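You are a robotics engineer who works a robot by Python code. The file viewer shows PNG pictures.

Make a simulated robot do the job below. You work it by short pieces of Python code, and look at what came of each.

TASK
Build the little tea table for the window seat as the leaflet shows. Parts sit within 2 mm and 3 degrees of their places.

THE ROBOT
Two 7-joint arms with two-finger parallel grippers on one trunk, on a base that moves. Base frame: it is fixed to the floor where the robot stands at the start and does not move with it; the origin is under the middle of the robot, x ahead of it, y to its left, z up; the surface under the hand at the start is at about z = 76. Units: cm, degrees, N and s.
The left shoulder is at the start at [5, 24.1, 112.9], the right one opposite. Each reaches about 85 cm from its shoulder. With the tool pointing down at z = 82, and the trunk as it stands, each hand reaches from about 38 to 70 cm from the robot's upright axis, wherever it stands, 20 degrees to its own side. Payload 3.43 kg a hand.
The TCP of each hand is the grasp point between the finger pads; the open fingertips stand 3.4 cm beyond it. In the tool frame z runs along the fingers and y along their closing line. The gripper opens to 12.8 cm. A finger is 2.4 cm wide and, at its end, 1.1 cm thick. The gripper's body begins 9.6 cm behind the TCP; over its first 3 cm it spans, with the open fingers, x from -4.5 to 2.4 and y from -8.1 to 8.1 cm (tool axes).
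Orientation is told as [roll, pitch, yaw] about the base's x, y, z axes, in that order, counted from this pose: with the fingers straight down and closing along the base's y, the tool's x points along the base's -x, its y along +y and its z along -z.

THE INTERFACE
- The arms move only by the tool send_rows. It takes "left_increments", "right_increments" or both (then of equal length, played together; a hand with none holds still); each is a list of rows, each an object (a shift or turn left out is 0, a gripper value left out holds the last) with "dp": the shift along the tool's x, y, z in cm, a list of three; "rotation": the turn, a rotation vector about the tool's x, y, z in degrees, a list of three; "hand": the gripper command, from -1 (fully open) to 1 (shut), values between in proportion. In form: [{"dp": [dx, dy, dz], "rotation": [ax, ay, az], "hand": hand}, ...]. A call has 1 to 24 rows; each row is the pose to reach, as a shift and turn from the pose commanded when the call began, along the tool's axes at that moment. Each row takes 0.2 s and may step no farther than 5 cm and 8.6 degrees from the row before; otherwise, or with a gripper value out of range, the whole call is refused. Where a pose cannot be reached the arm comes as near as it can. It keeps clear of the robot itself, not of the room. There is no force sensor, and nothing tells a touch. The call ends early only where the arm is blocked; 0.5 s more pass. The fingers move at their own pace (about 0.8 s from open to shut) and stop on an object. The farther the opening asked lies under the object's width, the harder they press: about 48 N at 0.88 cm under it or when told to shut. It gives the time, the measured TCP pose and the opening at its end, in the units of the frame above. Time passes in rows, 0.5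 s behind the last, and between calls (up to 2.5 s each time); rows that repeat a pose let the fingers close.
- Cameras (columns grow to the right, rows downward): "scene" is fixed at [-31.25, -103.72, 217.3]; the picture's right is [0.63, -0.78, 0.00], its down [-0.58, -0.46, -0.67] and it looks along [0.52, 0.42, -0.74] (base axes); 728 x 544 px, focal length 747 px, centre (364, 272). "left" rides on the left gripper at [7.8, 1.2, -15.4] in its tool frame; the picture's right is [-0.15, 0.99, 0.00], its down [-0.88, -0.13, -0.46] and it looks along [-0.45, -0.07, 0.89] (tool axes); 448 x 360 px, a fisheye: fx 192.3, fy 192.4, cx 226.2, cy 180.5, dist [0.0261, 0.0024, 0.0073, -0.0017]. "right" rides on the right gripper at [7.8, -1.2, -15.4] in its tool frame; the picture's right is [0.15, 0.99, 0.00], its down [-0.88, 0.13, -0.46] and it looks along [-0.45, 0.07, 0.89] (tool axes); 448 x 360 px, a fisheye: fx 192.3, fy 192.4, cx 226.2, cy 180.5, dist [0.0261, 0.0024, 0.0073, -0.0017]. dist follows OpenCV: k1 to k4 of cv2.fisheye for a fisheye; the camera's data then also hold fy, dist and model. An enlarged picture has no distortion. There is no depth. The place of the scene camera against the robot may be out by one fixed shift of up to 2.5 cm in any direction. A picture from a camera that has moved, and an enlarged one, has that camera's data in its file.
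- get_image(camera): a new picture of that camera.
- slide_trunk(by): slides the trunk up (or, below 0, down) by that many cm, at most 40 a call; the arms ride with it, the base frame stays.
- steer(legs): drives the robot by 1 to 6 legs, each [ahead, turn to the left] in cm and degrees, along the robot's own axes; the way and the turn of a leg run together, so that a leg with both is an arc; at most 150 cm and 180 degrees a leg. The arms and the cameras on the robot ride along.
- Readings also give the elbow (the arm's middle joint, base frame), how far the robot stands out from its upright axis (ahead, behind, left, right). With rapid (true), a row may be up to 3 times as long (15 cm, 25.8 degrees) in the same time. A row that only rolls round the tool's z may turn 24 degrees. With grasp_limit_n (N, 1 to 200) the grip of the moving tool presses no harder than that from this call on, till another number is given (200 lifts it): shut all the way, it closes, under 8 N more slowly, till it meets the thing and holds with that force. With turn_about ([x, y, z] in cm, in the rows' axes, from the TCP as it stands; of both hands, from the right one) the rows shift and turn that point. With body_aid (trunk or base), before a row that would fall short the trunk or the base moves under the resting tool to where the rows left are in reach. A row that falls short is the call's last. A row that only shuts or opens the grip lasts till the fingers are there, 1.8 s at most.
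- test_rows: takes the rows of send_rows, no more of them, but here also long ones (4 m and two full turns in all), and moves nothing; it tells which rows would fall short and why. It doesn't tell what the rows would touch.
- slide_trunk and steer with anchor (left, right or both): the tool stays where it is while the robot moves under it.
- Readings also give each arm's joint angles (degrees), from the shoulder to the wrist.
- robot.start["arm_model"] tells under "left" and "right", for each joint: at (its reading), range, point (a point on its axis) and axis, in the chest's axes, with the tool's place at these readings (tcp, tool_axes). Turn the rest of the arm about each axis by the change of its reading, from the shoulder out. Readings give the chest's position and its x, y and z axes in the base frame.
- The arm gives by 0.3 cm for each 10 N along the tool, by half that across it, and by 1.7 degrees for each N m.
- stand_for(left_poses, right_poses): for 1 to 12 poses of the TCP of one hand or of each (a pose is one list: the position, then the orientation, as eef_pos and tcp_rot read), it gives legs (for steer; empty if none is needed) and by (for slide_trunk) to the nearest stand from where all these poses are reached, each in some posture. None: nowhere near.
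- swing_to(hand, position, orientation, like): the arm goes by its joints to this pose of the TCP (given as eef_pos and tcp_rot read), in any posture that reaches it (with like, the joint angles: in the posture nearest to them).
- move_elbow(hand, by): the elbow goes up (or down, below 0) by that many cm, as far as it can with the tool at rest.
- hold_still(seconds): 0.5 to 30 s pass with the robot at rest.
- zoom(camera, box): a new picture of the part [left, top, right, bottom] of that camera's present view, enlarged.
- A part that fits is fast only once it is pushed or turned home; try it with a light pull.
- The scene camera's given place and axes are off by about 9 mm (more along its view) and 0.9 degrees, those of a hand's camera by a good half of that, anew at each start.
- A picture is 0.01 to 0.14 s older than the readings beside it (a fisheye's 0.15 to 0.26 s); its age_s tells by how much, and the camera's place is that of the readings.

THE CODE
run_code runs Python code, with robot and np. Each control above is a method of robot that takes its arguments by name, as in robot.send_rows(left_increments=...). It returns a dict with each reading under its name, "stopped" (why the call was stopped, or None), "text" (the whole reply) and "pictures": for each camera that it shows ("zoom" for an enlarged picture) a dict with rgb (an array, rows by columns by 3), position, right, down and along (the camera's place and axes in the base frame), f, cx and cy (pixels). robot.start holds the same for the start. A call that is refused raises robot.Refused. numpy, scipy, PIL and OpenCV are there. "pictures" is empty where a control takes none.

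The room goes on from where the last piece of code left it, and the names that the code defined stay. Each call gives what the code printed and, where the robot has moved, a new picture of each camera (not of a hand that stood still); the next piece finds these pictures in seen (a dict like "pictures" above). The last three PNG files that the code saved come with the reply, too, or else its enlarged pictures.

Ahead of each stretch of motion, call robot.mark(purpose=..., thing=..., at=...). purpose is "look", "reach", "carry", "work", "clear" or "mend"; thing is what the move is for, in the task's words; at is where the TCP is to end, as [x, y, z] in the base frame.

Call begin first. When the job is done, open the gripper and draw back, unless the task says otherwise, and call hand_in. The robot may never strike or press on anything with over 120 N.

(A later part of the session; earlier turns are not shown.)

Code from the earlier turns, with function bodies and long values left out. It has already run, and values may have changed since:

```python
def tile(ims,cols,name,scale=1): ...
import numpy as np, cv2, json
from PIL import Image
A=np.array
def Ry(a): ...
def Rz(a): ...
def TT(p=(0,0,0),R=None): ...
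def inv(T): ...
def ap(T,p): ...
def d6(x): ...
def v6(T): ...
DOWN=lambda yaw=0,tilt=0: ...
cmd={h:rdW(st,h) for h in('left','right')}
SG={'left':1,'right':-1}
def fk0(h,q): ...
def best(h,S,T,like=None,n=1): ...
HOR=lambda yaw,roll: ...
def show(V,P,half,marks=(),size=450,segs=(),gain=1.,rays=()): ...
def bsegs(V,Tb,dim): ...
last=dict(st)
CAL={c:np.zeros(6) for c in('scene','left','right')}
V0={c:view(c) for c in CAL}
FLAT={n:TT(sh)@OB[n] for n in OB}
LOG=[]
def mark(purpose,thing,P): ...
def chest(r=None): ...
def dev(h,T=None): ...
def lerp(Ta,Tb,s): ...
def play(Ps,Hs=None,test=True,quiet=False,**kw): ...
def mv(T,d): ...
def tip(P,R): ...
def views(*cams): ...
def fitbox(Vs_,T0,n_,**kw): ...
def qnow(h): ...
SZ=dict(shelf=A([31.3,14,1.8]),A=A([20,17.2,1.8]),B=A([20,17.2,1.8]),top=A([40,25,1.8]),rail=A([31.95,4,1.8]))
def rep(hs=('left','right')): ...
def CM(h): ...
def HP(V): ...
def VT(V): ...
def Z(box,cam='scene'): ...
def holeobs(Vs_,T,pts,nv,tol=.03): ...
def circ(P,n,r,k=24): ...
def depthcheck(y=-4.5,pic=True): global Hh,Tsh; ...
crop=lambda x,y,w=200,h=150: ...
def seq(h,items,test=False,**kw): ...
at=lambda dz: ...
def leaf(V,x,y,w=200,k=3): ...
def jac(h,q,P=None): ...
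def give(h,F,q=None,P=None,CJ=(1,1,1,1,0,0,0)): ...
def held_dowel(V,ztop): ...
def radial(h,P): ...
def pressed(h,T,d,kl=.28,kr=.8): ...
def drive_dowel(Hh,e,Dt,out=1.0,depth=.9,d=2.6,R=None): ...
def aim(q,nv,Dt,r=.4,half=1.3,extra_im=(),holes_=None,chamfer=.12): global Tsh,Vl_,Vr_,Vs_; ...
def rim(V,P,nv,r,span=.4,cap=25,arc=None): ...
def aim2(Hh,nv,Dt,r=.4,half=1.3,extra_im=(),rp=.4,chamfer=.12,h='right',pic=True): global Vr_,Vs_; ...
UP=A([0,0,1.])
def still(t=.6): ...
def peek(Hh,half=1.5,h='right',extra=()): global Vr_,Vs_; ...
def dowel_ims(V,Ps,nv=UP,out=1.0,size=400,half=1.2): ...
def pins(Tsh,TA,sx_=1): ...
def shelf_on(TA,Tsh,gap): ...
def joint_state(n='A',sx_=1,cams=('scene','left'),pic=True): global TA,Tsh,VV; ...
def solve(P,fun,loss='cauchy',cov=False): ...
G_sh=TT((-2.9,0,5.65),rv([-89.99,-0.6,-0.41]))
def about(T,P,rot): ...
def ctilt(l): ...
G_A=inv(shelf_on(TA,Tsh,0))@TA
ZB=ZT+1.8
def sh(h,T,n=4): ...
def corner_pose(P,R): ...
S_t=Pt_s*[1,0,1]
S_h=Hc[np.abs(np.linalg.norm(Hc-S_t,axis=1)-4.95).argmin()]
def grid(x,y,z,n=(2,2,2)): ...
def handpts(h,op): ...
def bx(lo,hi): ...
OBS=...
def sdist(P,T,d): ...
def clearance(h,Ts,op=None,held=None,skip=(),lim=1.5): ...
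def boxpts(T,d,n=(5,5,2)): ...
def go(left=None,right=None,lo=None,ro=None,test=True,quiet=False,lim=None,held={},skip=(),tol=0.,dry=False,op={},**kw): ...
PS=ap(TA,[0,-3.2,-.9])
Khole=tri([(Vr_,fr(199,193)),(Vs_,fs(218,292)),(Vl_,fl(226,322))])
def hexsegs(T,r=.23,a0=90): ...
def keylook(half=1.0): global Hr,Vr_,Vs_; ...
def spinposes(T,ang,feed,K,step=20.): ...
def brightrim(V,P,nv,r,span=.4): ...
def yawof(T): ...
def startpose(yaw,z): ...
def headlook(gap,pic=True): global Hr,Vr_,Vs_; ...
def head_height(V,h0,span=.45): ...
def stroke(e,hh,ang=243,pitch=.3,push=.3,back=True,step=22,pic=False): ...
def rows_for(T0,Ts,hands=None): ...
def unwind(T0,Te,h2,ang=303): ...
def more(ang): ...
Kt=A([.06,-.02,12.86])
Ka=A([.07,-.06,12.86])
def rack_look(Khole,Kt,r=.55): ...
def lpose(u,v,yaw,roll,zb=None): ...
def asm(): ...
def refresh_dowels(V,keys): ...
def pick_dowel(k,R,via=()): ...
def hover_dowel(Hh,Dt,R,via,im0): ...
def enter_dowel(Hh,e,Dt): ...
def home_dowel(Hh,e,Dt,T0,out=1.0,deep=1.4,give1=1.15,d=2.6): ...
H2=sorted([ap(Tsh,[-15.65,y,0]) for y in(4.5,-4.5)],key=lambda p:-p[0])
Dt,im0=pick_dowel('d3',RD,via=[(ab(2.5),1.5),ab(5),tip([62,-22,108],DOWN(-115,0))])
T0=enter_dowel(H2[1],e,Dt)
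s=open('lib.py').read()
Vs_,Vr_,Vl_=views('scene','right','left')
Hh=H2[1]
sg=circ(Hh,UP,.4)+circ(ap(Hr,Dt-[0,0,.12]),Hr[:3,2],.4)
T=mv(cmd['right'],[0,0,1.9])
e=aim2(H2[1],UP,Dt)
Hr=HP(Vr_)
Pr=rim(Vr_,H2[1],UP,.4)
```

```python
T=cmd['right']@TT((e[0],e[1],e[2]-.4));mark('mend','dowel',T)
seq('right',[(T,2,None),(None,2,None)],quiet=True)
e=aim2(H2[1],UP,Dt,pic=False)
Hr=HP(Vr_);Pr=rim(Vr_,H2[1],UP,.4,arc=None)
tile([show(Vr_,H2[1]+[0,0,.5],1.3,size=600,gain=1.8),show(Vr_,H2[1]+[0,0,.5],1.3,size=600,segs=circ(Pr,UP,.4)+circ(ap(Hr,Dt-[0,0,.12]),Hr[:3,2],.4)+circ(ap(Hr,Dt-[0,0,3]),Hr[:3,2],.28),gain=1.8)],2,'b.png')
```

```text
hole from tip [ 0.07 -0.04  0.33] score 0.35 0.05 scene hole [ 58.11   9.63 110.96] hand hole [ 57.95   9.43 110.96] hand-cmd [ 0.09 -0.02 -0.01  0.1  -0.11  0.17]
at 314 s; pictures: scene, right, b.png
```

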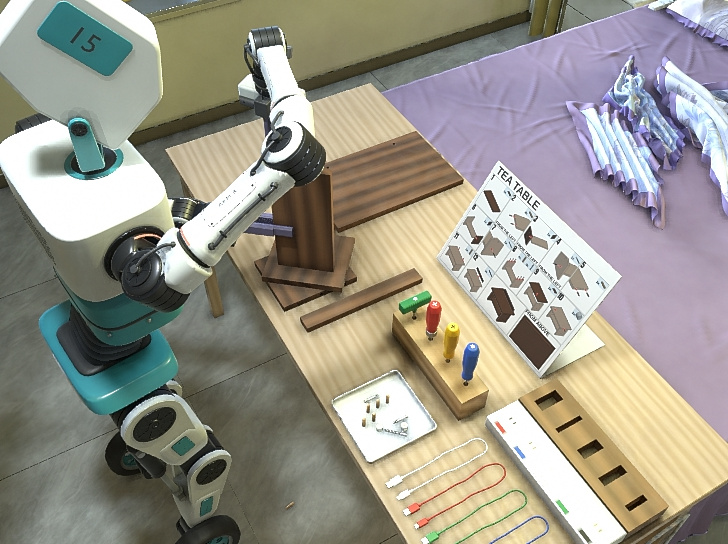

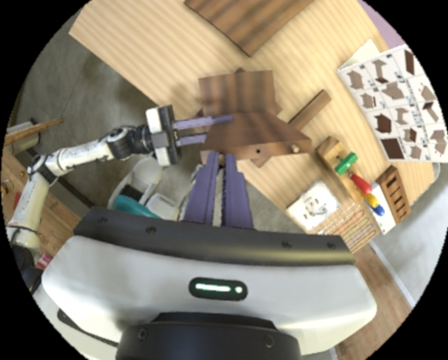

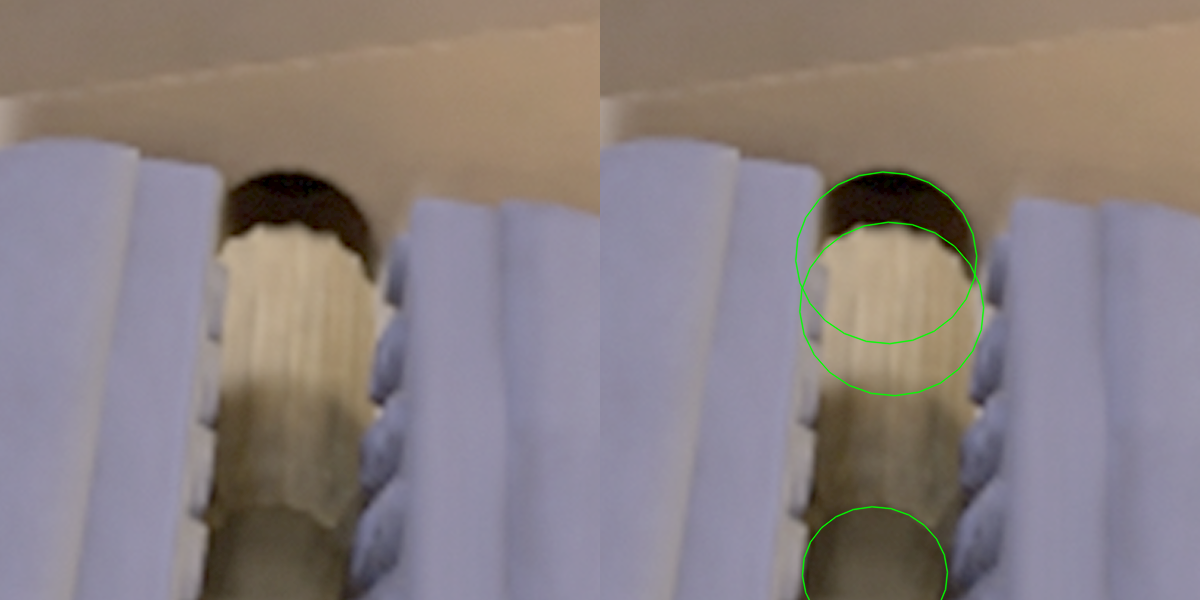

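```python
e=e*[.8,.8,1]
T0=enter_dowel(H2[1],e,Dt)
ab=home_dowel(H2[1],e,Dt,T0,d=2.7)
peek(H2[1])
```

```text
entered: give 0.28 top shift -0.16
Traceback (most recent call last):
  File "code113", line 2, in <module>
    T0=enter_dowel(H2[1],e,Dt)
RuntimeError: dowel did not enter
at 316 s; pictures: scene, right, left
```

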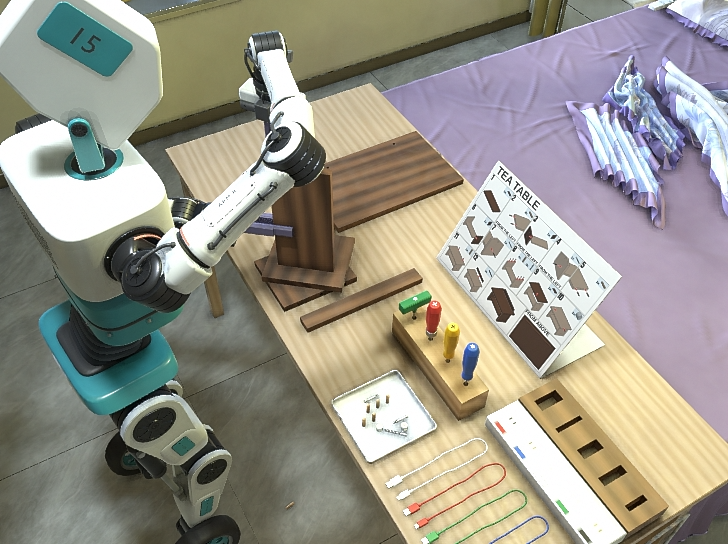

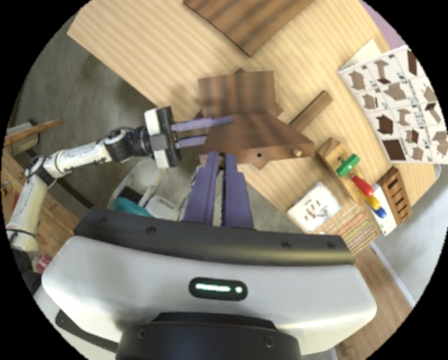

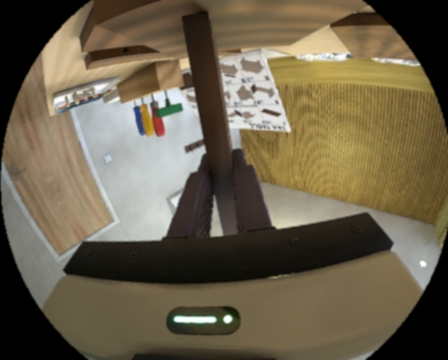

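```python
Vr_,=views('right');Hr=HP(Vr_);print(ap(inv(Hr),H2[1])-Dt,dev('right',Hr),last['right_opening'])
tile([show(Vr_,H2[1]+[0,0,.9],1.3,size=600,gain=1.8),show(Vr_,H2[1]+[0,0,.9],1.3,size=600,segs=circ(Pr,UP,.4)+circ(ap(Hr,Dt-[0,0,3]),Hr[:3,2],.28),gain=1.8)],2,'b.png')
```

```text
[-0.11  0.03 -0.67] [ 0.19  0.02  0.28  0.09 -0.35  0.11] 0.62
at 316 s; pictures: b.png
```

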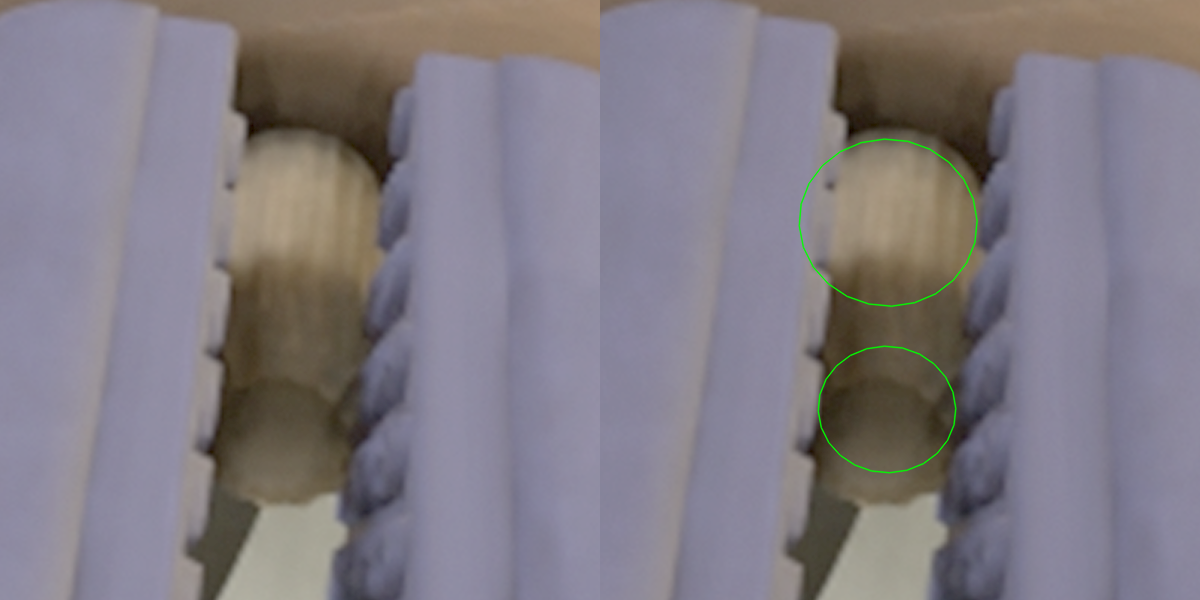

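```python
T0=mv(cmd['right'],[0,0,e[2]+.95])@TT((-.1,0,0))
ab=home_dowel(H2[1],e,Dt,T0,d=2.7)
peek(H2[1])
```

```text
pressed: give 2.61 hole in tool [0.2  0.07 1.01]
hand-cmd [ 0.19  0.06  2.61  1.21 -1.53 -0.03] hole in tool [0.2  0.07 4.41]
at 321 s; pictures: scene, right, left, b.png
```

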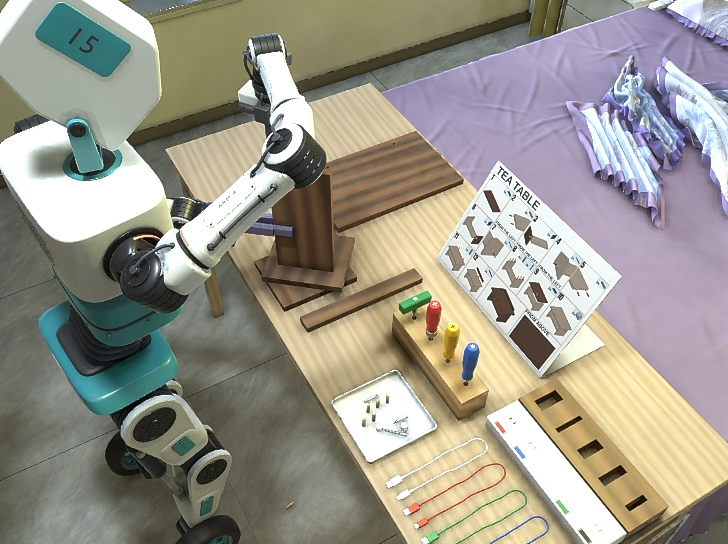

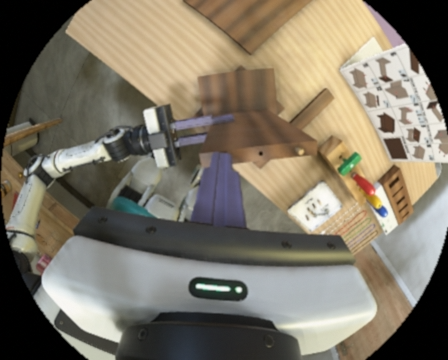

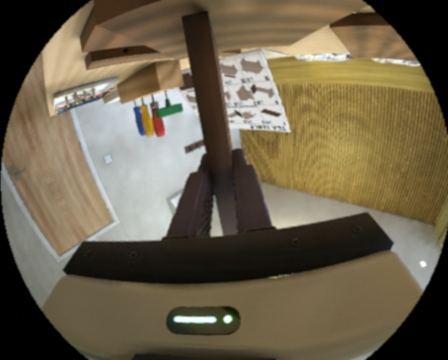

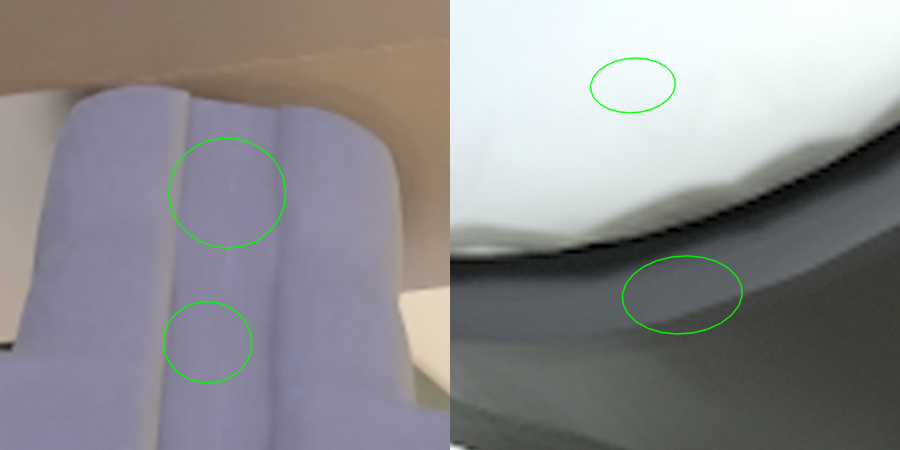

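```python
open('lib.py','a').write('''
def segd(a,b,c,d,n=12):
    P=A(a)+np.linspace(0,1,n)[:,None]*(A(b)-A(a));u=A(d)-A(c);t=np.clip((P-c)@u/(u@u),0,1);return np.linalg.norm(P-(c+t[:,None]*u),axis=1).min()
def armpts(h,q,S=None):
    S=chest() if S is None else S;T,e,w=fk0(h,q[:7]);return [ap(S,[5,24.1*SG[h],0]),ap(S,e),ap(S,w),ap(S@T,[0,0,-10]),ap(S@T,[0,0,3.4])]
def sight(h,q,P,S=None):
    C=(V0['scene']['Tn']@d6(CAL['scene']))[:3,3];p=armpts(h,q,S)
    return min(segd(p[i],p[i+1],A(P,float),C)-r for i,r in enumerate((7,6,7,2)))
''');exec(open('lib.py').read().split('\ndef segd')[-1].join(['def segd','']))
q0=qnow('right');PB=ap(FLAT['B'],[0,-3.2,.9]);print(PB)
for P in [(66,-14,116),(70,-14,114),(72,-10,114),(62,-18,114),(70,-20,112),(74,-14,110),(58,-20,100),(56,-28,100)]:
  for yw in(-146,-120):
    T=tip(P,DOWN(yw));q=best('right',chest(),T,like=q0)
    if q is not None:print(P,yw,q.round(0)[[0,1,2,3,4,5,6,10]],[round(sight('right',q,PB+[d,0,1]),1) for d in(-8,0,8)])
print(list(OBS), G_sh.round(2), G_A.round(2))
import dis
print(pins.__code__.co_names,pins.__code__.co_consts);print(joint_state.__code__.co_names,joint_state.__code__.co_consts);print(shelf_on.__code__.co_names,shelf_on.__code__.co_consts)
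```

```text
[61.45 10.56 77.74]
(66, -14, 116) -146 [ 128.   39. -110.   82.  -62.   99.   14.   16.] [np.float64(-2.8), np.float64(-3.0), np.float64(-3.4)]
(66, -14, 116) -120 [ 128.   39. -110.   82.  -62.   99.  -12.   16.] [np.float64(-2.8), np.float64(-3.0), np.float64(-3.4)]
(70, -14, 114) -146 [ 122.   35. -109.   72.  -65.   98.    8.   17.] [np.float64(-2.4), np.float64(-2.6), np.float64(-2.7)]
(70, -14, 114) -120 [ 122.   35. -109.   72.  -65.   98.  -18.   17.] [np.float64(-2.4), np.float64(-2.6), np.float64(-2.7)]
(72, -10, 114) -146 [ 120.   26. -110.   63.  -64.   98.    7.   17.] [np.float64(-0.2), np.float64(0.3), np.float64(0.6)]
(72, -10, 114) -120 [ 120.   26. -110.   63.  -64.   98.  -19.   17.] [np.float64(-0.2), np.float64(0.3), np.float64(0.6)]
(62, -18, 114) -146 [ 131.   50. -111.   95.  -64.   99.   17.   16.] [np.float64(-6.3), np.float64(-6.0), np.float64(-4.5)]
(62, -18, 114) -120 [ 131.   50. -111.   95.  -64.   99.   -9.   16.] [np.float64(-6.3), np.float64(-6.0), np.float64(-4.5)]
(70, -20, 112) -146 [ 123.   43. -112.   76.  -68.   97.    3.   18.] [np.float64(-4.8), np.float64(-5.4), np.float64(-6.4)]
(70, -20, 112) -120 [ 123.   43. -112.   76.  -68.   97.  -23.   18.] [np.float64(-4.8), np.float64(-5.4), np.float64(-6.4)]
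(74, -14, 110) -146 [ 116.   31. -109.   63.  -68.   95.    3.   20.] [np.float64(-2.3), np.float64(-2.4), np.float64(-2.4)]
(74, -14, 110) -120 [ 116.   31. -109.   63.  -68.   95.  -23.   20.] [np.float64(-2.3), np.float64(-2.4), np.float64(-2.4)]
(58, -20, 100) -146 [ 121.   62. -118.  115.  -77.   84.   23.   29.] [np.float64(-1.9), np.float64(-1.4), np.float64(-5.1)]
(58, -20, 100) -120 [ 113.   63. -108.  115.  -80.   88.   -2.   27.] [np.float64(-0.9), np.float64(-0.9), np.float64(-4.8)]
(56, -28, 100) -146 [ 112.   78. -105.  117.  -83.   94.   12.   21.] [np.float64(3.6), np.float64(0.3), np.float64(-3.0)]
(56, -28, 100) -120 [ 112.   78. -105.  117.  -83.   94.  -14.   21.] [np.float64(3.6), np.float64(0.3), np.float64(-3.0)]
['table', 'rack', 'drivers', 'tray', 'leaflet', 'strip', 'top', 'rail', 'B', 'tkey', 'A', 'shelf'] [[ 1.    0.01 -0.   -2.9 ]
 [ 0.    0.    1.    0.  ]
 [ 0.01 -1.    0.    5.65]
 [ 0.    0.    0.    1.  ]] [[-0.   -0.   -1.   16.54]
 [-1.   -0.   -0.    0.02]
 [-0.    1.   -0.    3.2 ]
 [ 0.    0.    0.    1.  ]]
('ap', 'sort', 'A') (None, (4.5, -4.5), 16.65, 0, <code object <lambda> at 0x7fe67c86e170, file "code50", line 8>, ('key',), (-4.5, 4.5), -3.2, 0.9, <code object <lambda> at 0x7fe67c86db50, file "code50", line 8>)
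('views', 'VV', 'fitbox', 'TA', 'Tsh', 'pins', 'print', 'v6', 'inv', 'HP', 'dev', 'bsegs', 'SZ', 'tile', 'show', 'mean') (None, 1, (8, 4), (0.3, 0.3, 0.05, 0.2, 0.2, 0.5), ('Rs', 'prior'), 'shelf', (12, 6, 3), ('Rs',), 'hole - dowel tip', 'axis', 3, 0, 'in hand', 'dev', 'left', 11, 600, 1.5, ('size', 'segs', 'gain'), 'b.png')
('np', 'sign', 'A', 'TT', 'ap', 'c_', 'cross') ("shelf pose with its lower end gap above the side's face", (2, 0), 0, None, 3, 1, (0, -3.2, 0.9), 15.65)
at 321 s; pictures: none, as the robot has not moved
```

```python
from scipy.spatial import cKDTree
OBS.pop('A');OBS.pop('shelf')
C=cmd['left'];yawB=-.3;TBh=lpose(PB[0],PB[1],yawB,0,ZB+2)
wl=[mv(C,[0,1,6]),TT((57,14,101.5),HOR(-20,-90)),mv(TBh,[0,0,4]),(TBh,1.5)]
hp=np.vstack([boxpts(G_sh,SZ['shelf']+[2,0,0],(12,8,2)),boxpts(G_sh@G_A,SZ['A'],(10,10,2))])
Ps=go(left=wl,dry=True,held={'left':hp})
SW=np.vstack([ap(T,hp) for T in Ps['left']]);print(SW.min(0),SW.max(0));kd=cKDTree(SW)
for P in [(60,9,123),(62,9,124),(66,8,123),(70,6,121),(74,4,118),(72,4,120)]:
  for R,nm in((DOWN(-146),'d'),(Rz(30)@Ry(-20)@Rz(-30)@DOWN(-146),'t20')):
    T=tip(P,R);q=best('right',chest(),T,like=q0)
    if q is not None:print(P,nm,q.round(0)[[0,1,2,3,4,5,6,10]],[round(float(sight('right',q,PB+[d,0,1])),1) for d in(-8,0,8)],kd.query(ap(T,np.vstack(list(handpts('right',0).values()))))[0].min().round(1))
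```

```text
near left {'held/B': (1.01, 29, 30)}
31 rows ['every row is in reach']
[48.35 -9.08 78.61] [ 79.86  31.46 120.97]
(60, 9, 123) d [ 135.    2. -111.   59.  -43.  100.   27.   15.] [7.7, 10.4, 13.2] 2.7
(60, 9, 123) t20 [134.  18. -96.  89. -64.  85.  45.  30.] [4.3, 6.0, 7.6] 2.3
(62, 9, 124) d [ 135.   -1. -115.   51.  -41.  102.   21.   13.] [8.1, 11.2, 14.1] 3.7
(62, 9, 124) t20 [133.  17. -97.  83. -64.  86.  41.  29.] [4.5, 6.3, 8.0] 3.4
(66, 8, 123) d [ 130.   -4. -117.   39.  -43.  104.   14.   11.] [7.9, 11.0, 13.9] 3.0
(66, 8, 123) t20 [ 131.   17. -100.   78.  -65.   85.   34.   30.] [4.1, 5.9, 7.5] 2.6
(70, 6, 121) d [ 125.   -6. -121.   29.  -45.  105.    6.   10.] [7.5, 10.4, 13.3] 1.4
(70, 6, 121) t20 [126.  18. -99.  74. -69.  85.  29.  30.] [2.9, 4.2, 5.5] 1.5
(74, 4, 118) t20 [ 122.   19. -103.   70.  -70.   81.   23.   34.] [2.1, 3.2, 4.2] 0.5
(72, 4, 120) d [ 122.   -6. -124.   25.  -44.  106.    1.    9.] [7.2, 9.9, 12.7] 0.9
(72, 4, 120) t20 [ 125.   20. -102.   73.  -68.   83.   25.   32.] [2.3, 3.5, 4.6] 1.0
at 321 s; pictures: scene
```

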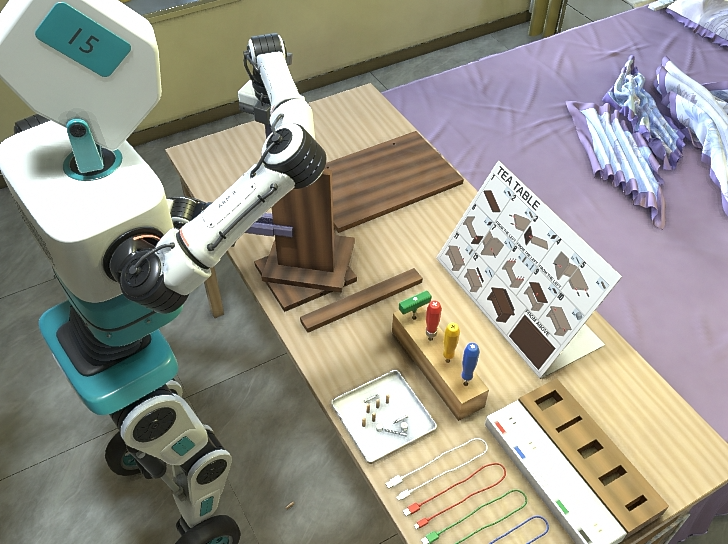

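```python
RW=Rz(30)@Ry(-20)@Rz(-30)@DOWN(-146);TW=tip((60.5,9,126),RW);mark('clear','dowel',TW)
go(right=[(ab(3.),2.5),TW],hold=1)
Vs_,Vr_,Vl_=views('scene','right','left')
Tsh=fitbox([Vs_,Vr_,Vl_],HP(Vl_)@G_sh,'shelf',Rs=(12,6,3),prior=(1,1,.3,1,1,2));print('in hand',v6(inv(G_sh)@inv(HP(Vl_))@Tsh))
Hs_=[ap(Tsh,[-15.65,y,0]) for y in(4.5,-4.5)];print(Hs_)
tile(dowel_ims(Vr_,Hs_)+dowel_ims(Vs_,Hs_),4,'b.png')
```

```text
R t 323.3 tip [ 60.5   9.  126. ] dev [ 0.07 -0.08 -0.07 -0.2   0.05 -0.01] cam  op 0.0 q [135, 17, -94, 83, -63, 90, 42]
fit [('scene', 38), ('right', 36), ('left', 27)] in 96 med 0.32 pos [61.45  6.54 95.34] d [-0.05  0.02  0.    0.38  0.65  0.01] sd [0.02 0.03 0.03 0.07 0.04 0.06] [ 0.01 -0.04 -0.    0.07  0.08  0.05] [-0.02 -0.03 -0.   -0.03 -0.01 -0.07]
in hand [0.02 0.05 0.   0.03 0.06 0.76]
[array([ 58.01,   9.42, 110.99]), array([ 64.89,   3.63, 110.99])]
at 323 s; pictures: scene, right, left, b.png
```

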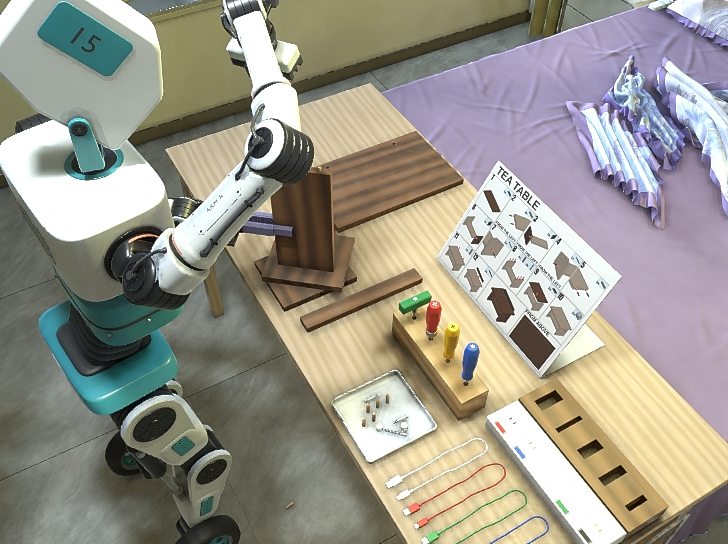

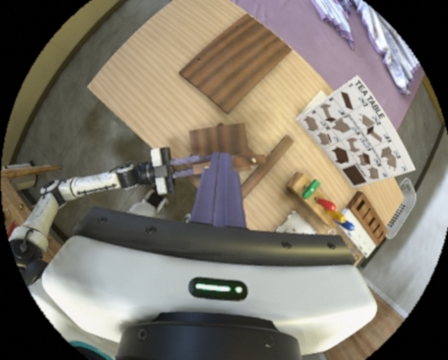

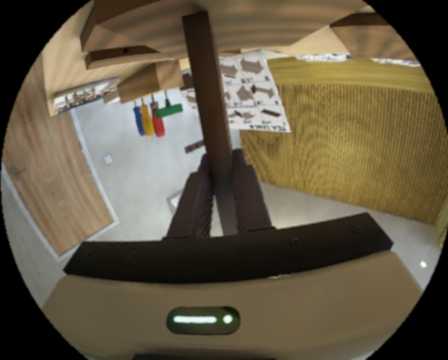

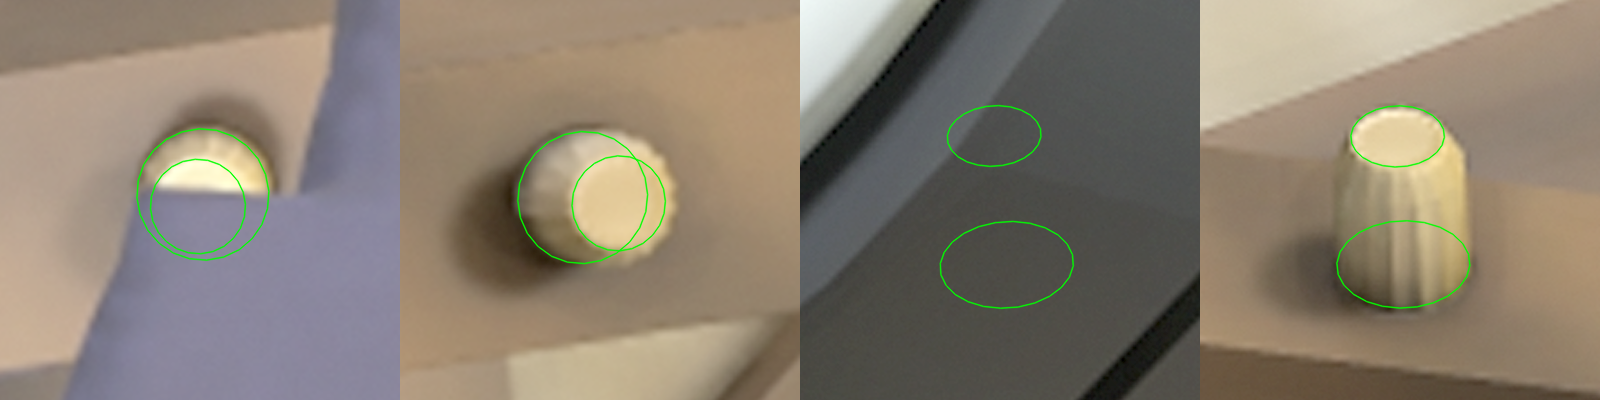

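```python
G_sh=inv(HP(Vl_))@Tsh
TBh=lpose(PB[0],PB[1],yawB,0,ZB+2)
wl=[mv(C,[0,1,6]),TT((57,14,101.5),HOR(-20,-90)),mv(TBh,[0,0,3.5]),(TBh,1.5)]
mark('carry','shelf',lpose(PB[0],PB[1],yawB,0,ZB))
go(left=wl,held={'left':hp},hold=3)
Vs_,Vr_,Vl_=views('scene','right','left')
TB=fitbox([Vs_,Vl_],FLAT['B'],'B',Rs=(12,6,3),prior=(1,1,.03,.1,.1,3),extra=holeobs([Vs_,Vl_],FLAT['B'],[([x,-3.2,.9],.4) for x in(4.5,-4.5)],A([0,0,1.])))
Tsh=fitbox([Vs_,Vl_],HP(Vl_)@G_sh,'shelf',Rs=(12,6,3));print('in hand',v6(inv(G_sh)@inv(HP(Vl_))@Tsh))
print(pins(Tsh,TB,-1))
```

```text
near left {'held/B': (0.9, 29, 33)}
L t 330.6 tip [59.25 10.58 98.28] dev [ 0.03  0.1   0.06 -0.14  0.11  0.04] cam  op 1.77 q [18, 22, -78, 121, -64, -75, -102]
holes [('scene', [4.5, -3.2, 0.9]), ('scene', [-4.5, -3.2, 0.9])]
fit [('scene', 55), ('left', 6)] in 65 med 0.43 pos [61.41  7.31 76.88] d [-0.01 -0.05  0.04  0.04 -0.11 -0.02] sd [0.02 0.04 0.05 0.06 0.08 0.05] [-0.02  0.03 -0.03 -0.06 -0.05 -0.  ]
fit [('scene', 12), ('left', 19)] in 31 med 0.28 pos [61.54 10.6  95.4 ] d [ 0.1   0.02 -0.01 -0.   -0.03  0.07] sd [0.02 0.04 0.09 0.08 0.09 0.08] [-0.    0.02  0.02 -0.03  0.   -0.01]
in hand [-0.04 -0.06 -0.    0.04 -0.01 -0.02]
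(array([[57.01, 10.57, 78.76],
       [66.01, 10.51, 78.74]]), array([[56.93, 10.53, 77.77],
       [65.93, 10.48, 77.79]]))
at 331 s; pictures: scene, left
```

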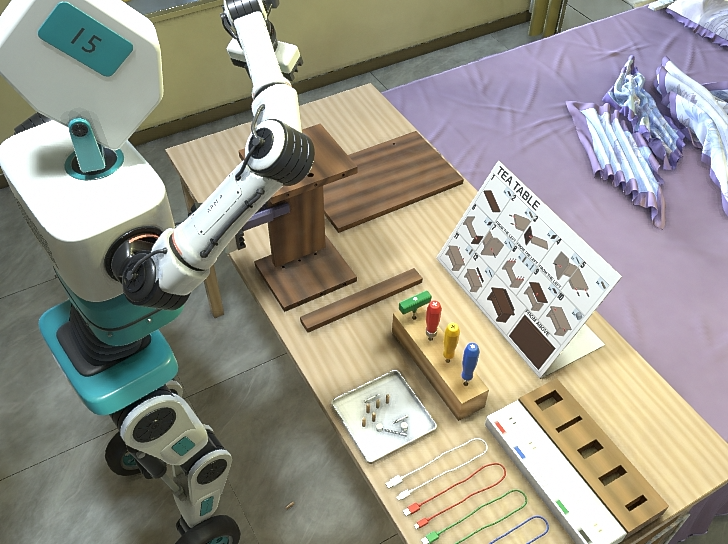

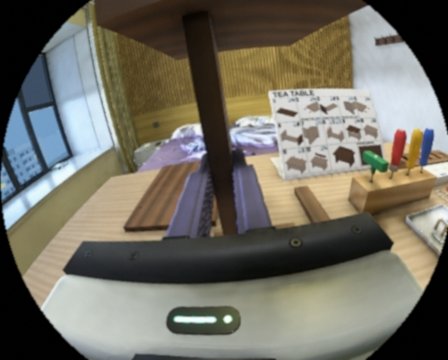

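```python
TAt=Tsh@G_A;print('A top edge dir',TAt[:3,1],'B',TB[:3,1])
D_,H_=pins(Tsh,TB,-1)
ims=[]
for d,h in zip(D_,H_):
    ims.append(show(Vs_,h+[0,0,.6],1.6,size=500,segs=circ(h,UP,.4)+circ(d+[0,0,.12],UP,.4),gain=1.8))
ims.append(show(Vs_,H_.mean(0)+[0,0,1],9,size=500,segs=bsegs(Vs_,Tsh,SZ['shelf']),gain=1.5))
tile(ims,3,'b.png')
```

```text
A top edge dir [-0.01 -1.    0.  ] B [-0.01 -1.   -0.  ]
at 331 s; pictures: b.png
```

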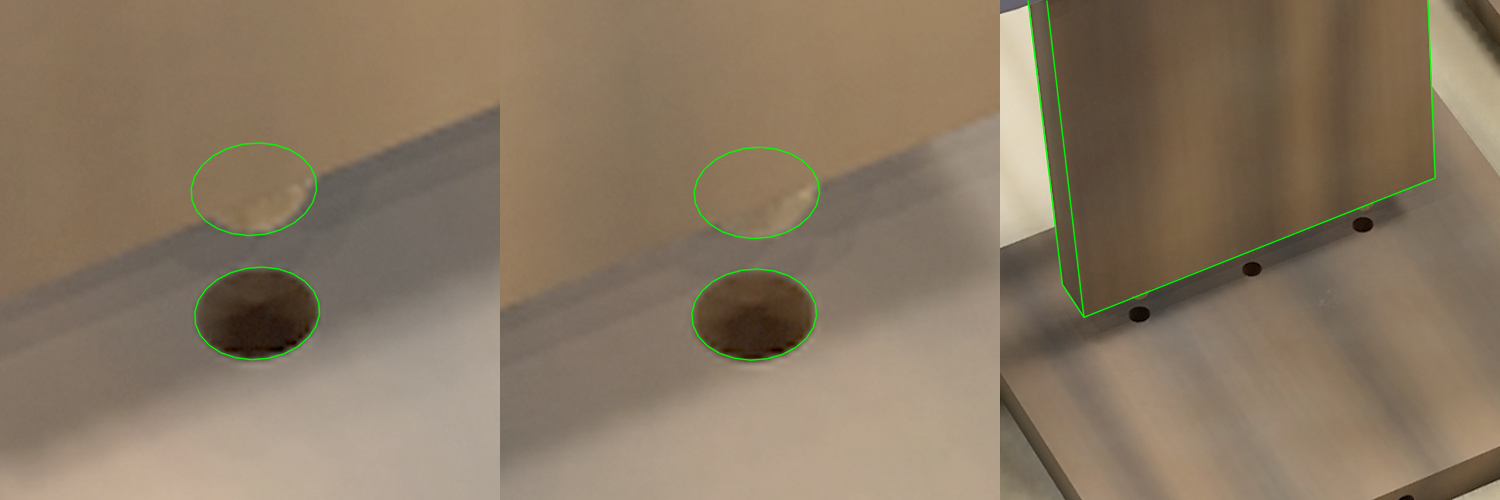

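```python
FLAT['B']=TB
eB=(H_-D_).mean(0);TB0=mv(cmd['left'],[eB[0],eB[1],0]);TBc=mv(TB0,[0,0,eB[2]])   # tips at the face
mark('work','right side',mv(TBc,[0,0,-1]))
seq('left',[(mv(TBc,[0,0,.4]),2,None),(mv(TBc,[0,0,-.6]),4,None),(None,1,None)])
def jointB():
    global Tsh,TB,Vs_,Vl_
    Vs_,Vl_=views('scene','left')
    TB=fitbox([Vs_],TB,'B',Rs=(8,4),prior=(.3,.3,.02,.1,.1,.5),verbose=False)
    Tsh=fitbox([Vs_,Vl_],HP(Vl_)@G_sh,'shelf',Rs=(12,6,3));D_,H_=pins(Tsh,TB,-1)
    print('hole - tip',H_-D_,'axis',Tsh[:3,0],'in hand',v6(inv(G_sh)@inv(HP(Vl_))@Tsh),'dev',dev('left',HP(Vl_)))
    tile([show(Vs_,H_.mean(0)+[0,0,1],9,size=600,gain=1.5),show(Vs_,H_.mean(0)+[-7,0,.5],2,size=600,gain=1.5,segs=bsegs(Vs_,Tsh,SZ['shelf']))],2,'b.png')
jointB()
```

```text
L t 332.1 tip [59.17 10.55 96.71] dev [-0.09  0.08  0.29  0.02 -0.21 -0.06] cam  op 1.77 q [17, 22, -79, 118, -66, -74, -99]
fit [('scene', 12), ('left', 19)] in 29 med 0.32 pos [61.41 10.55 93.79] d [ 0.22 -0.02 -0.28  0.15  0.   -0.03] sd [0.03 0.06 0.05 0.08 0.11 0.08] [-0.02  0.04  0.03 -0.03 -0.01  0.01]
hole - tip [[-0.03 -0.08  0.66]
 [-0.03 -0.1   0.64]] axis [-0. -0.  1.] in hand [-0.26 -0.19 -0.02  0.   -0.14  0.  ] dev [-0.16  0.    0.2  -0.01 -0.22 -0.06]
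at 332 s; pictures: scene, left, b.png
```

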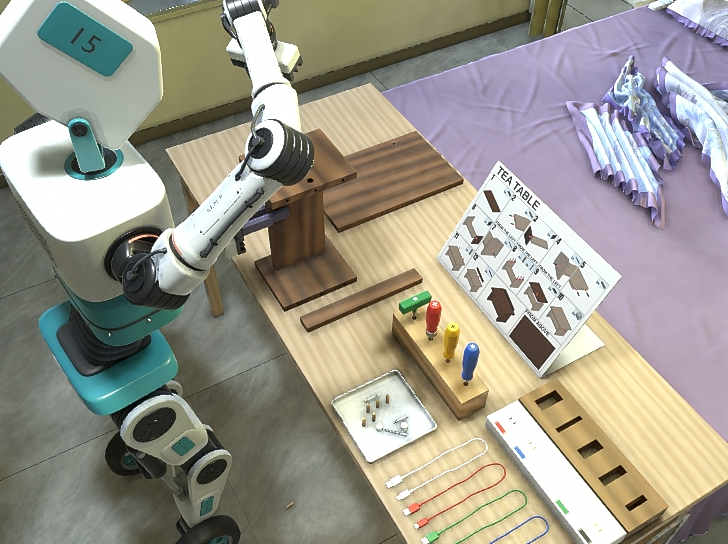

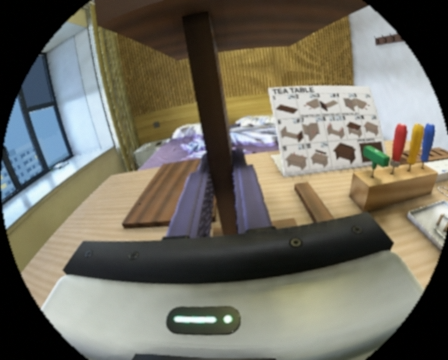

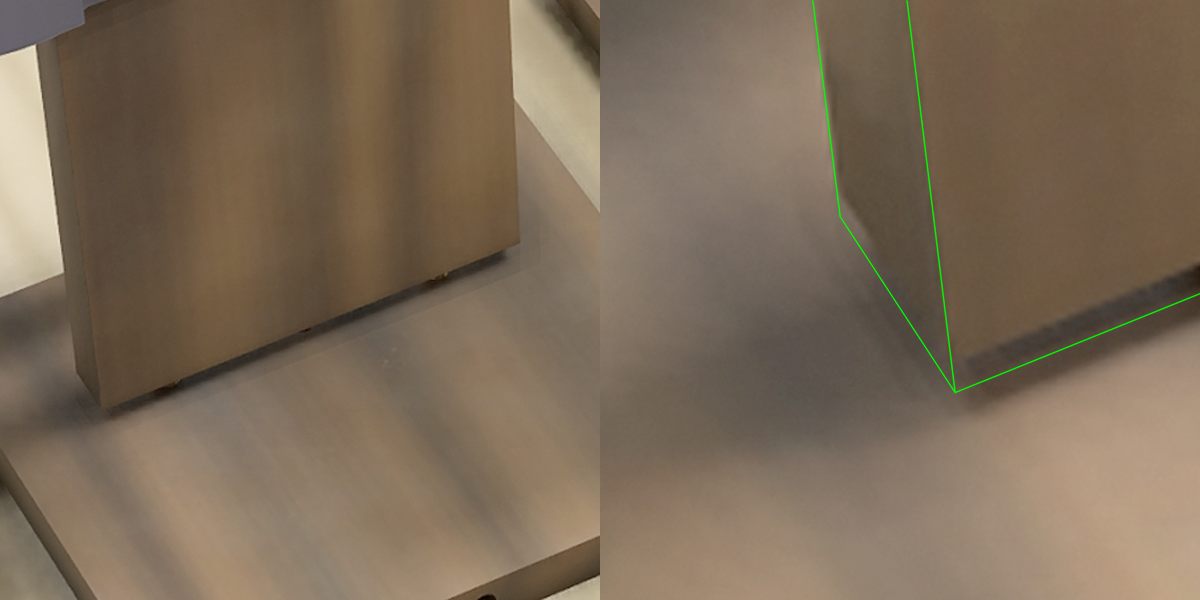

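```python
PB=H_.mean(0);zA=ZB+33.1;RQ=DOWN(-146)
Tp=tip([PB[0],PB[1],zA],RQ);mark('work','right side',Tp)
go(right=[mv(Tp,[0,0,4]),(mv(Tp,[0,0,1.0]),1.5)],quiet=True)
TLh=mv(TBc,[0,0,-1.05]);n=9
Tpp=pressed('right',Tp,2.8,kl=.12,kr=.7);r0=cmd['right'];l0=cmd['left']
ss=[.12,.25,.38,.5,.62,.74,.85,.94,1,1,1]
play({'right':[lerp(r0,Tpp,s) for s in ss],'left':[lerp(l0,TLh,min(1,s*1.3)) for s in ss]})
Vr_,=views('right');print('right tip',ap(HP(Vr_),[0,0,3.4]),dev('right',HP(Vr_)))
jointB()
```

```text
R t 336.3 tip [ 61.16  10.3  108.05] dev [ 0.31  0.14  2.88  1.22 -1.42 -0.2 ] cam  op 0.0 q [118, 6, -102, 71, -61, 91, 36]
L t 336.3 tip [59.17 10.55 96.26] dev [ 0.07  0.08  0.02 -0.04 -0.12  0.04] cam  op 1.77 q [17, 22, -79, 117, -66, -74, -98]
right tip [ 61.51  10.48 110.88] [ 0.26  0.1   2.83  1.21 -1.44 -0.23]
fit [('scene', 13), ('left', 15)] in 23 med 0.26 pos [61.42 10.57 92.7 ] d [ 0.11  0.   -0.71 -0.02 -0.11 -0.06] sd [0.02 0.04 0.07 0.1  0.11 0.07] [ 0.   -0.   -0.01 -0.01 -0.   -0.  ]
hole - tip [[-0.04 -0.04  1.77]
 [-0.04 -0.05  1.76]] axis [-0.  0.  1.] in hand [-0.71 -0.12 -0.   -0.05  0.02  0.11] dev [-0.07  0.04  0.02 -0.1  -0.06 -0.  ]
at 336 s; pictures: scene, right, left, b.png
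```

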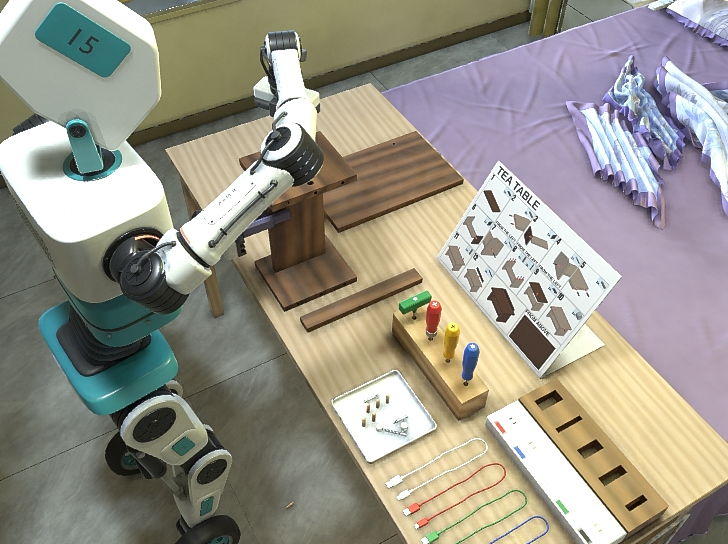

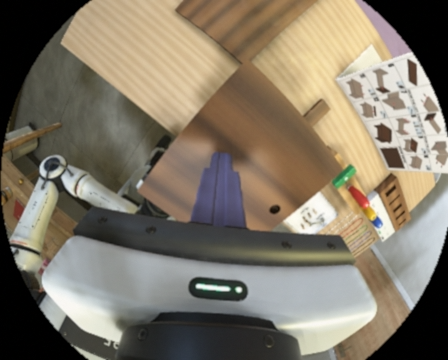

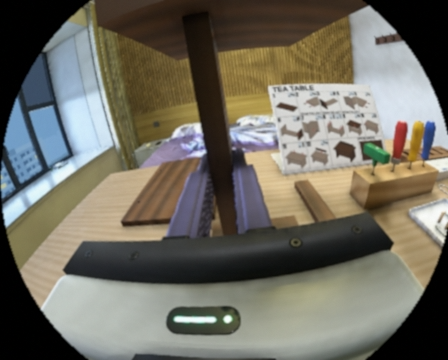

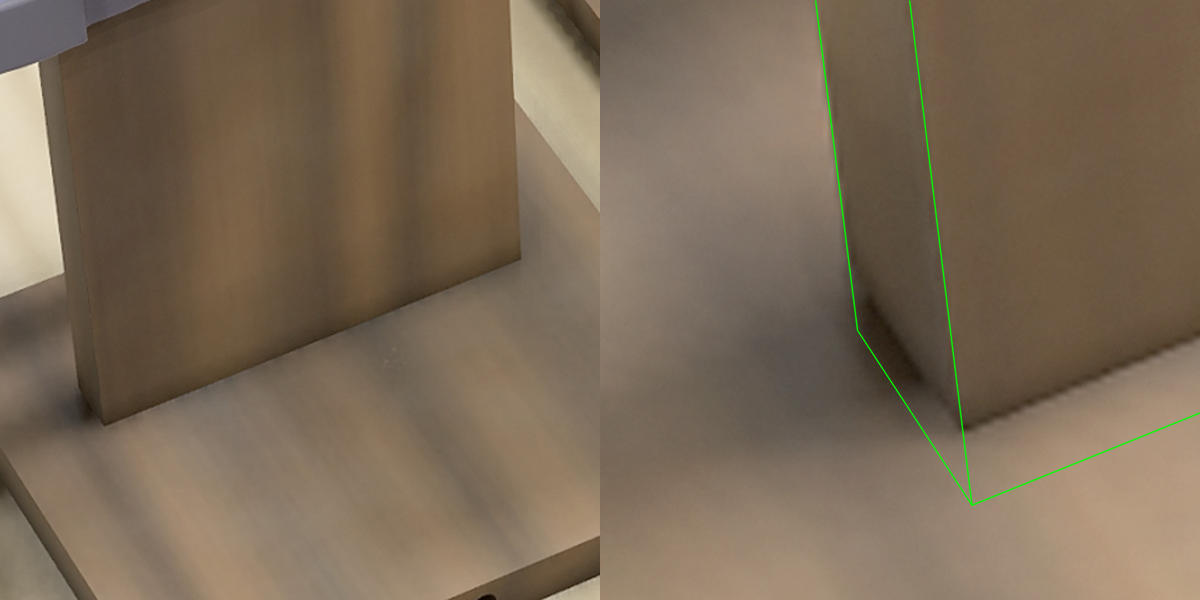

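```python
Tsh=HP(Vl_)@G_sh;G_B=inv(Tsh)@TB;print(G_B.round(2),PS,S_h,S_t,Kt,Ka,Khole)
for i,(l,c) in enumerate(LOG):
    if 150<l['time_s']<275:
        T=c['right'];L_=c['left'];print(i,l['time_s'],ap(T,[0,0,3.4]).round(1),'z',T[:3,2].round(2),'x',T[:3,0].round(2),l['right_opening'],np.round(l['right_joint angles']).astype(int).tolist(),'L',L_[:3,3].round(1))
```

```text
[[ -0.    -0.     1.   -16.51]
 [  1.     0.     0.    -0.11]
 [ -0.     1.     0.     3.25]
 [  0.     0.     0.     1.  ]] [ 61.44   6.45 110.96] [ 1.55 -0.01  1.77] [-1.46  0.    5.7 ] [ 0.06 -0.02 12.86] [ 0.07 -0.06 12.86] [ 74.33 -22.53  82.97]
60 150.7 [ 74.1 -22.3  86.2] z [ 0.03 -0.03 -1.  ] x [ 0.    1.   -0.03] 9.56 [93, 44, -113, 72, -84, 71, -54] L [57.2 10.1 96.2]
61 152.1 [ 74.  -22.2  86.2] z [ 0.03 -0.03 -1.  ] x [ 0.    1.   -0.03] 7.51 [93, 44, -113, 73, -84, 71, -54] L [57.2 10.1 96.2]
62 153.6 [ 73.7 -21.9  95.2] z [ 0.03 -0.03 -1.  ] x [ 0.    1.   -0.03] 7.51 [103, 45, -112, 76, -80, 80, -54] L [57.2 10.1 96.2]
63 157.7 [ 61.5   6.4 124.2] z [ 0.  0. -1.] x [-0.87  0.5   0.  ] 7.51 [130, 7, -101, 59, -53, 106, -88] L [57.2 10.1 96.2]
64 158.8 [ 61.4   6.7 123.8] z [ 0.  0. -1.] x [-0.94  0.34  0.  ] 7.51 [129, 7, -99, 60, -54, 106, -97] L [57.2 10.1 96.2]
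65 159.7 [ 61.4   6.7 123. ] z [ 0.  0. -1.] x [-0.94  0.34  0.  ] 7.51 [129, 8, -99, 61, -54, 105, -96] L [57.2 10.1 96.2]
66 162.8 [ 61.3   6.6 122.8] z [ 0.  0. -1.] x [ 0.98 -0.17  0.  ] 7.51 [143, 1, -128, 62, -30, 94, 61] L [57.2 10.1 96.2]
67 167.3 [ 61.4   6.7 123.5] z [ 0.  0. -1.] x [-0.96  0.29  0.  ] 7.51 [127, 7, -96, 60, -57, 107, -99] L [57.2 10.1 96.2]
68 171.2 [ 61.2   6.4 122.3] z [ 0.  0. -1.] x [-0.17 -0.98  0.  ] 7.51 [145, 1, -130, 64, -27, 92, 150] L [57.2 10.1 96.2]
69 175.1 [ 61.3   6.5 123.3] z [ 0.  0. -1.] x [-0.92 -0.39  0.  ] 7.51 [125, 8, -91, 62, -61, 109, -137] L [57.2 10.1 96.2]
70 179.3 [ 61.2   6.4 122. ] z [ 0.  0. -1.] x [-0.17 -0.98  0.  ] 7.51 [144, 2, -129, 64, -29, 92, 150] L [57.2 10.1 96.2]
71 183.5 [ 61.2   6.5 123.1] z [ 0.  0. -1.] x [-0.92 -0.39  0.  ] 7.51 [124, 8, -91, 62, -61, 109, -137] L [57.2 10.1 96.2]
72 187.8 [ 61.1   6.5 121.8] z [ 0.  0. -1.] x [-0.17 -0.98  0.  ] 7.51 [145, 1, -131, 64, -26, 91, 149] L [57.2 10.1 96.2]
73 191.6 [ 61.2   6.6 122.8] z [ 0.  0. -1.] x [-0.92 -0.39  0.  ] 7.51 [125, 9, -92, 63, -60, 108, -137] L [57.2 10.1 96.2]
74 196.0 [ 61.2   6.4 121.5] z [ 0.  0. -1.] x [-0.17 -0.98  0.  ] 7.51 [144, 1, -130, 64, -28, 91, 150] L [57.2 10.1 96.2]
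75 200.1 [ 61.3   6.5 122.5] z [ 0.  0. -1.] x [-0.92 -0.39  0.  ] 7.51 [124, 8, -92, 63, -60, 108, -137] L [57.2 10.1 96.2]
76 204.3 [ 61.3   6.4 121.3] z [ 0.  0. -1.] x [-0.17 -0.98  0.  ] 7.51 [144, 2, -130, 65, -28, 91, 150] L [57.2 10.1 96.2]
77 208.2 [ 61.3   6.5 122.3] z [ 0.  0. -1.] x [-0.92 -0.39  0.  ] 7.51 [124, 9, -92, 63, -61, 108, -137] L [57.2 10.1 96.2]
78 212.4 [ 61.2   6.4 121. ] z [ 0.  0. -1.] x [-0.17 -0.98  0.  ] 7.51 [143, 3, -128, 66, -30, 91, 151] L [57.2 10.1 96.2]
79 216.2 [ 61.3   6.5 122. ] z [ 0.  0. -1.] x [-0.92 -0.39  0.  ] 7.51 [124, 9, -92, 64, -61, 107, -136] L [57.2 10.1 96.2]
80 220.7 [ 61.2   6.4 120.7] z [ 0.  0. -1.] x [-0.17 -0.98  0.  ] 7.51 [144, 1, -131, 65, -27, 90, 149] L [57.2 10.1 96.2]
81 224.5 [ 61.3   6.5 121.8] z [ 0.  0. -1.] x [-0.92 -0.39  0.  ] 7.51 [124, 9, -93, 64, -60, 107, -136] L [57.2 10.1 96.2]
82 228.7 [ 61.2   6.4 120.5] z [ 0.  0. -1.] x [-0.17 -0.98  0.  ] 7.51 [145, 1, -132, 67, -27, 89, 149] L [57.2 10.1 96.2]
83 232.5 [ 61.3   6.4 121.4] z [ 0.  0. -1.] x [-0.92 -0.39  0.  ] 7.51 [124, 10, -92, 65, -60, 106, -136] L [57.2 10.1 96.2]
84 236.7 [ 61.2   6.5 120.2] z [ 0.  0. -1.] x [-0.17 -0.98  0.  ] 7.51 [143, 2, -130, 66, -28, 90, 149] L [57.2 10.1 96.2]
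85 240.5 [ 61.3   6.6 121.2] z [ 0.  0. -1.] x [-0.92 -0.39  0.  ] 7.51 [123, 9, -92, 64, -61, 106, -136] L [57.2 10.1 96.2]
86 244.7 [ 61.2   6.5 120. ] z [ 0.  0. -1.] x [-0.17 -0.98  0.  ] 7.51 [144, 1, -131, 67, -27, 89, 149] L [57.2 10.1 96.2]
87 248.6 [ 61.3   6.5 121. ] z [ 0.  0. -1.] x [-0.92 -0.39  0.  ] 7.51 [123, 10, -93, 65, -60, 106, -136] L [57.2 10.1 96.2]
88 250.6 [ 61.4   6.5 119.9] z [ 0.  0. -1.] x [-0.93  0.37  0.  ] 7.51 [126, 9, -99, 66, -56, 102, -94] L [57.2 10.1 96.2]
89 251.7 [ 61.5   6.4 119.9] z [ 0.  0. -1.] x [-0.54  0.84  0.  ] 7.51 [129, 9, -104, 67, -52, 99, -62] L [57.2 10.1 96.2]
90 253.1 [ 61.5   6.4 119.9] z [ 0.  0. -1.] x [0.03 1.   0.  ] 7.51 [133, 8, -111, 66, -46, 97, -29] L [57.2 10.1 96.2]
91 255.3 [ 61.3   6.4 119.8] z [ 0.  0. -1.] x [ 0.85 -0.53  0.  ] 7.51 [142, 4, -127, 67, -32, 90, 83] L [57.2 10.1 96.2]
92 256.4 [ 61.2   6.5 119.8] z [ 0.  0. -1.] x [ 0.39 -0.92  0.  ] 7.51 [142, 3, -128, 67, -31, 90, 118] L [57.2 10.1 96.2]
93 257.5 [ 61.3   6.5 119.7] z [ 0.  0. -1.] x [-0.12 -0.99  0.  ] 7.51 [143, 2, -130, 67, -28, 89, 146] L [57.2 10.1 96.2]
94 257.9 [ 61.3   6.5 119.7] z [ 0.  0. -1.] x [-0.24 -0.97  0.  ] 7.51 [144, 1, -132, 67, -27, 88, 152] L [57.2 10.1 96.2]
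95 258.5 [ 61.3   6.5 119.7] z [ 0.  0. -1.] x [-0.36 -0.93  0.  ] 7.51 [145, 1, -133, 67, -26, 88, 158] L [57.2 10.1 96.2]
96 261.1 [ 61.4   6.4 120.9] z [ 0.  0. -1.] x [0.29 0.96 0.  ] 7.51 [127, 10, -99, 66, -56, 102, -8] L [57.2 10.1 96.2]
97 262.7 [ 61.4   6.4 119.8] z [ 0.  0. -1.] x [0.53 0.85 0.  ] 7.51 [127, 10, -101, 67, -55, 101, 7] L [57.2 10.1 96.2]
98 263.3 [ 61.4   6.4 119.8] z [ 0.  0. -1.] x [0.69 0.72 0.  ] 7.51 [128, 10, -102, 67, -54, 100, 18] L [57.2 10.1 96.2]
99 263.9 [ 61.3   6.4 119.8] z [ 0.  0. -1.] x [0.83 0.56 0.  ] 7.51 [130, 9, -105, 68, -51, 98, 30] L [57.2 10.1 96.2]
100 264.5 [ 61.3   6.4 119.8] z [ 0.  0. -1.] x [0.93 0.37 0.  ] 7.51 [131, 9, -107, 68, -50, 97, 40] L [57.2 10.1 96.2]
101 265.1 [ 61.3   6.4 119.8] z [ 0.  0. -1.] x [0.98 0.17 0.  ] 7.51 [132, 9, -109, 67, -48, 97, 52] L [57.2 10.1 96.2]
102 265.8 [ 61.3   6.4 119.8] z [ 0.  0. -1.] x [ 1.   -0.03  0.  ] 7.51 [133, 8, -110, 67, -47, 96, 63] L [57.2 10.1 96.2]
103 266.4 [ 61.2   6.4 119.8] z [ 0.  0. -1.] x [ 0.97 -0.24  0.  ] 7.51 [134, 8, -112, 67, -45, 95, 75] L [57.2 10.1 96.2]
104 267.9 [ 61.3   6.4 120.8] z [ 0.  0. -1.] x [0.97 0.22 0.  ] 7.51 [132, 8, -108, 66, -48, 98, 48] L [57.2 10.1 96.2]
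105 269.4 [ 61.3   6.4 119.8] z [ 0.  0. -1.] x [ 1.   -0.02  0.  ] 7.51 [132, 8, -110, 66, -47, 97, 60] L [57.2 10.1 96.2]
106 270.0 [ 61.3   6.5 119.8] z [ 0.  0. -1.] x [ 0.97 -0.22  0.  ] 7.51 [133, 8, -112, 66, -45, 96, 70] L [57.2 10.1 96.2]
107 274.6 [ 74.3 -22.5  93.3] z [ 0.  0. -1.] x [-0.  1.  0.] 7.51 [101, 44, -113, 71, -77, 79, -58] L [57.2 10.1 96.2]
at 336 s; pictures: none, as the robot has not moved
```

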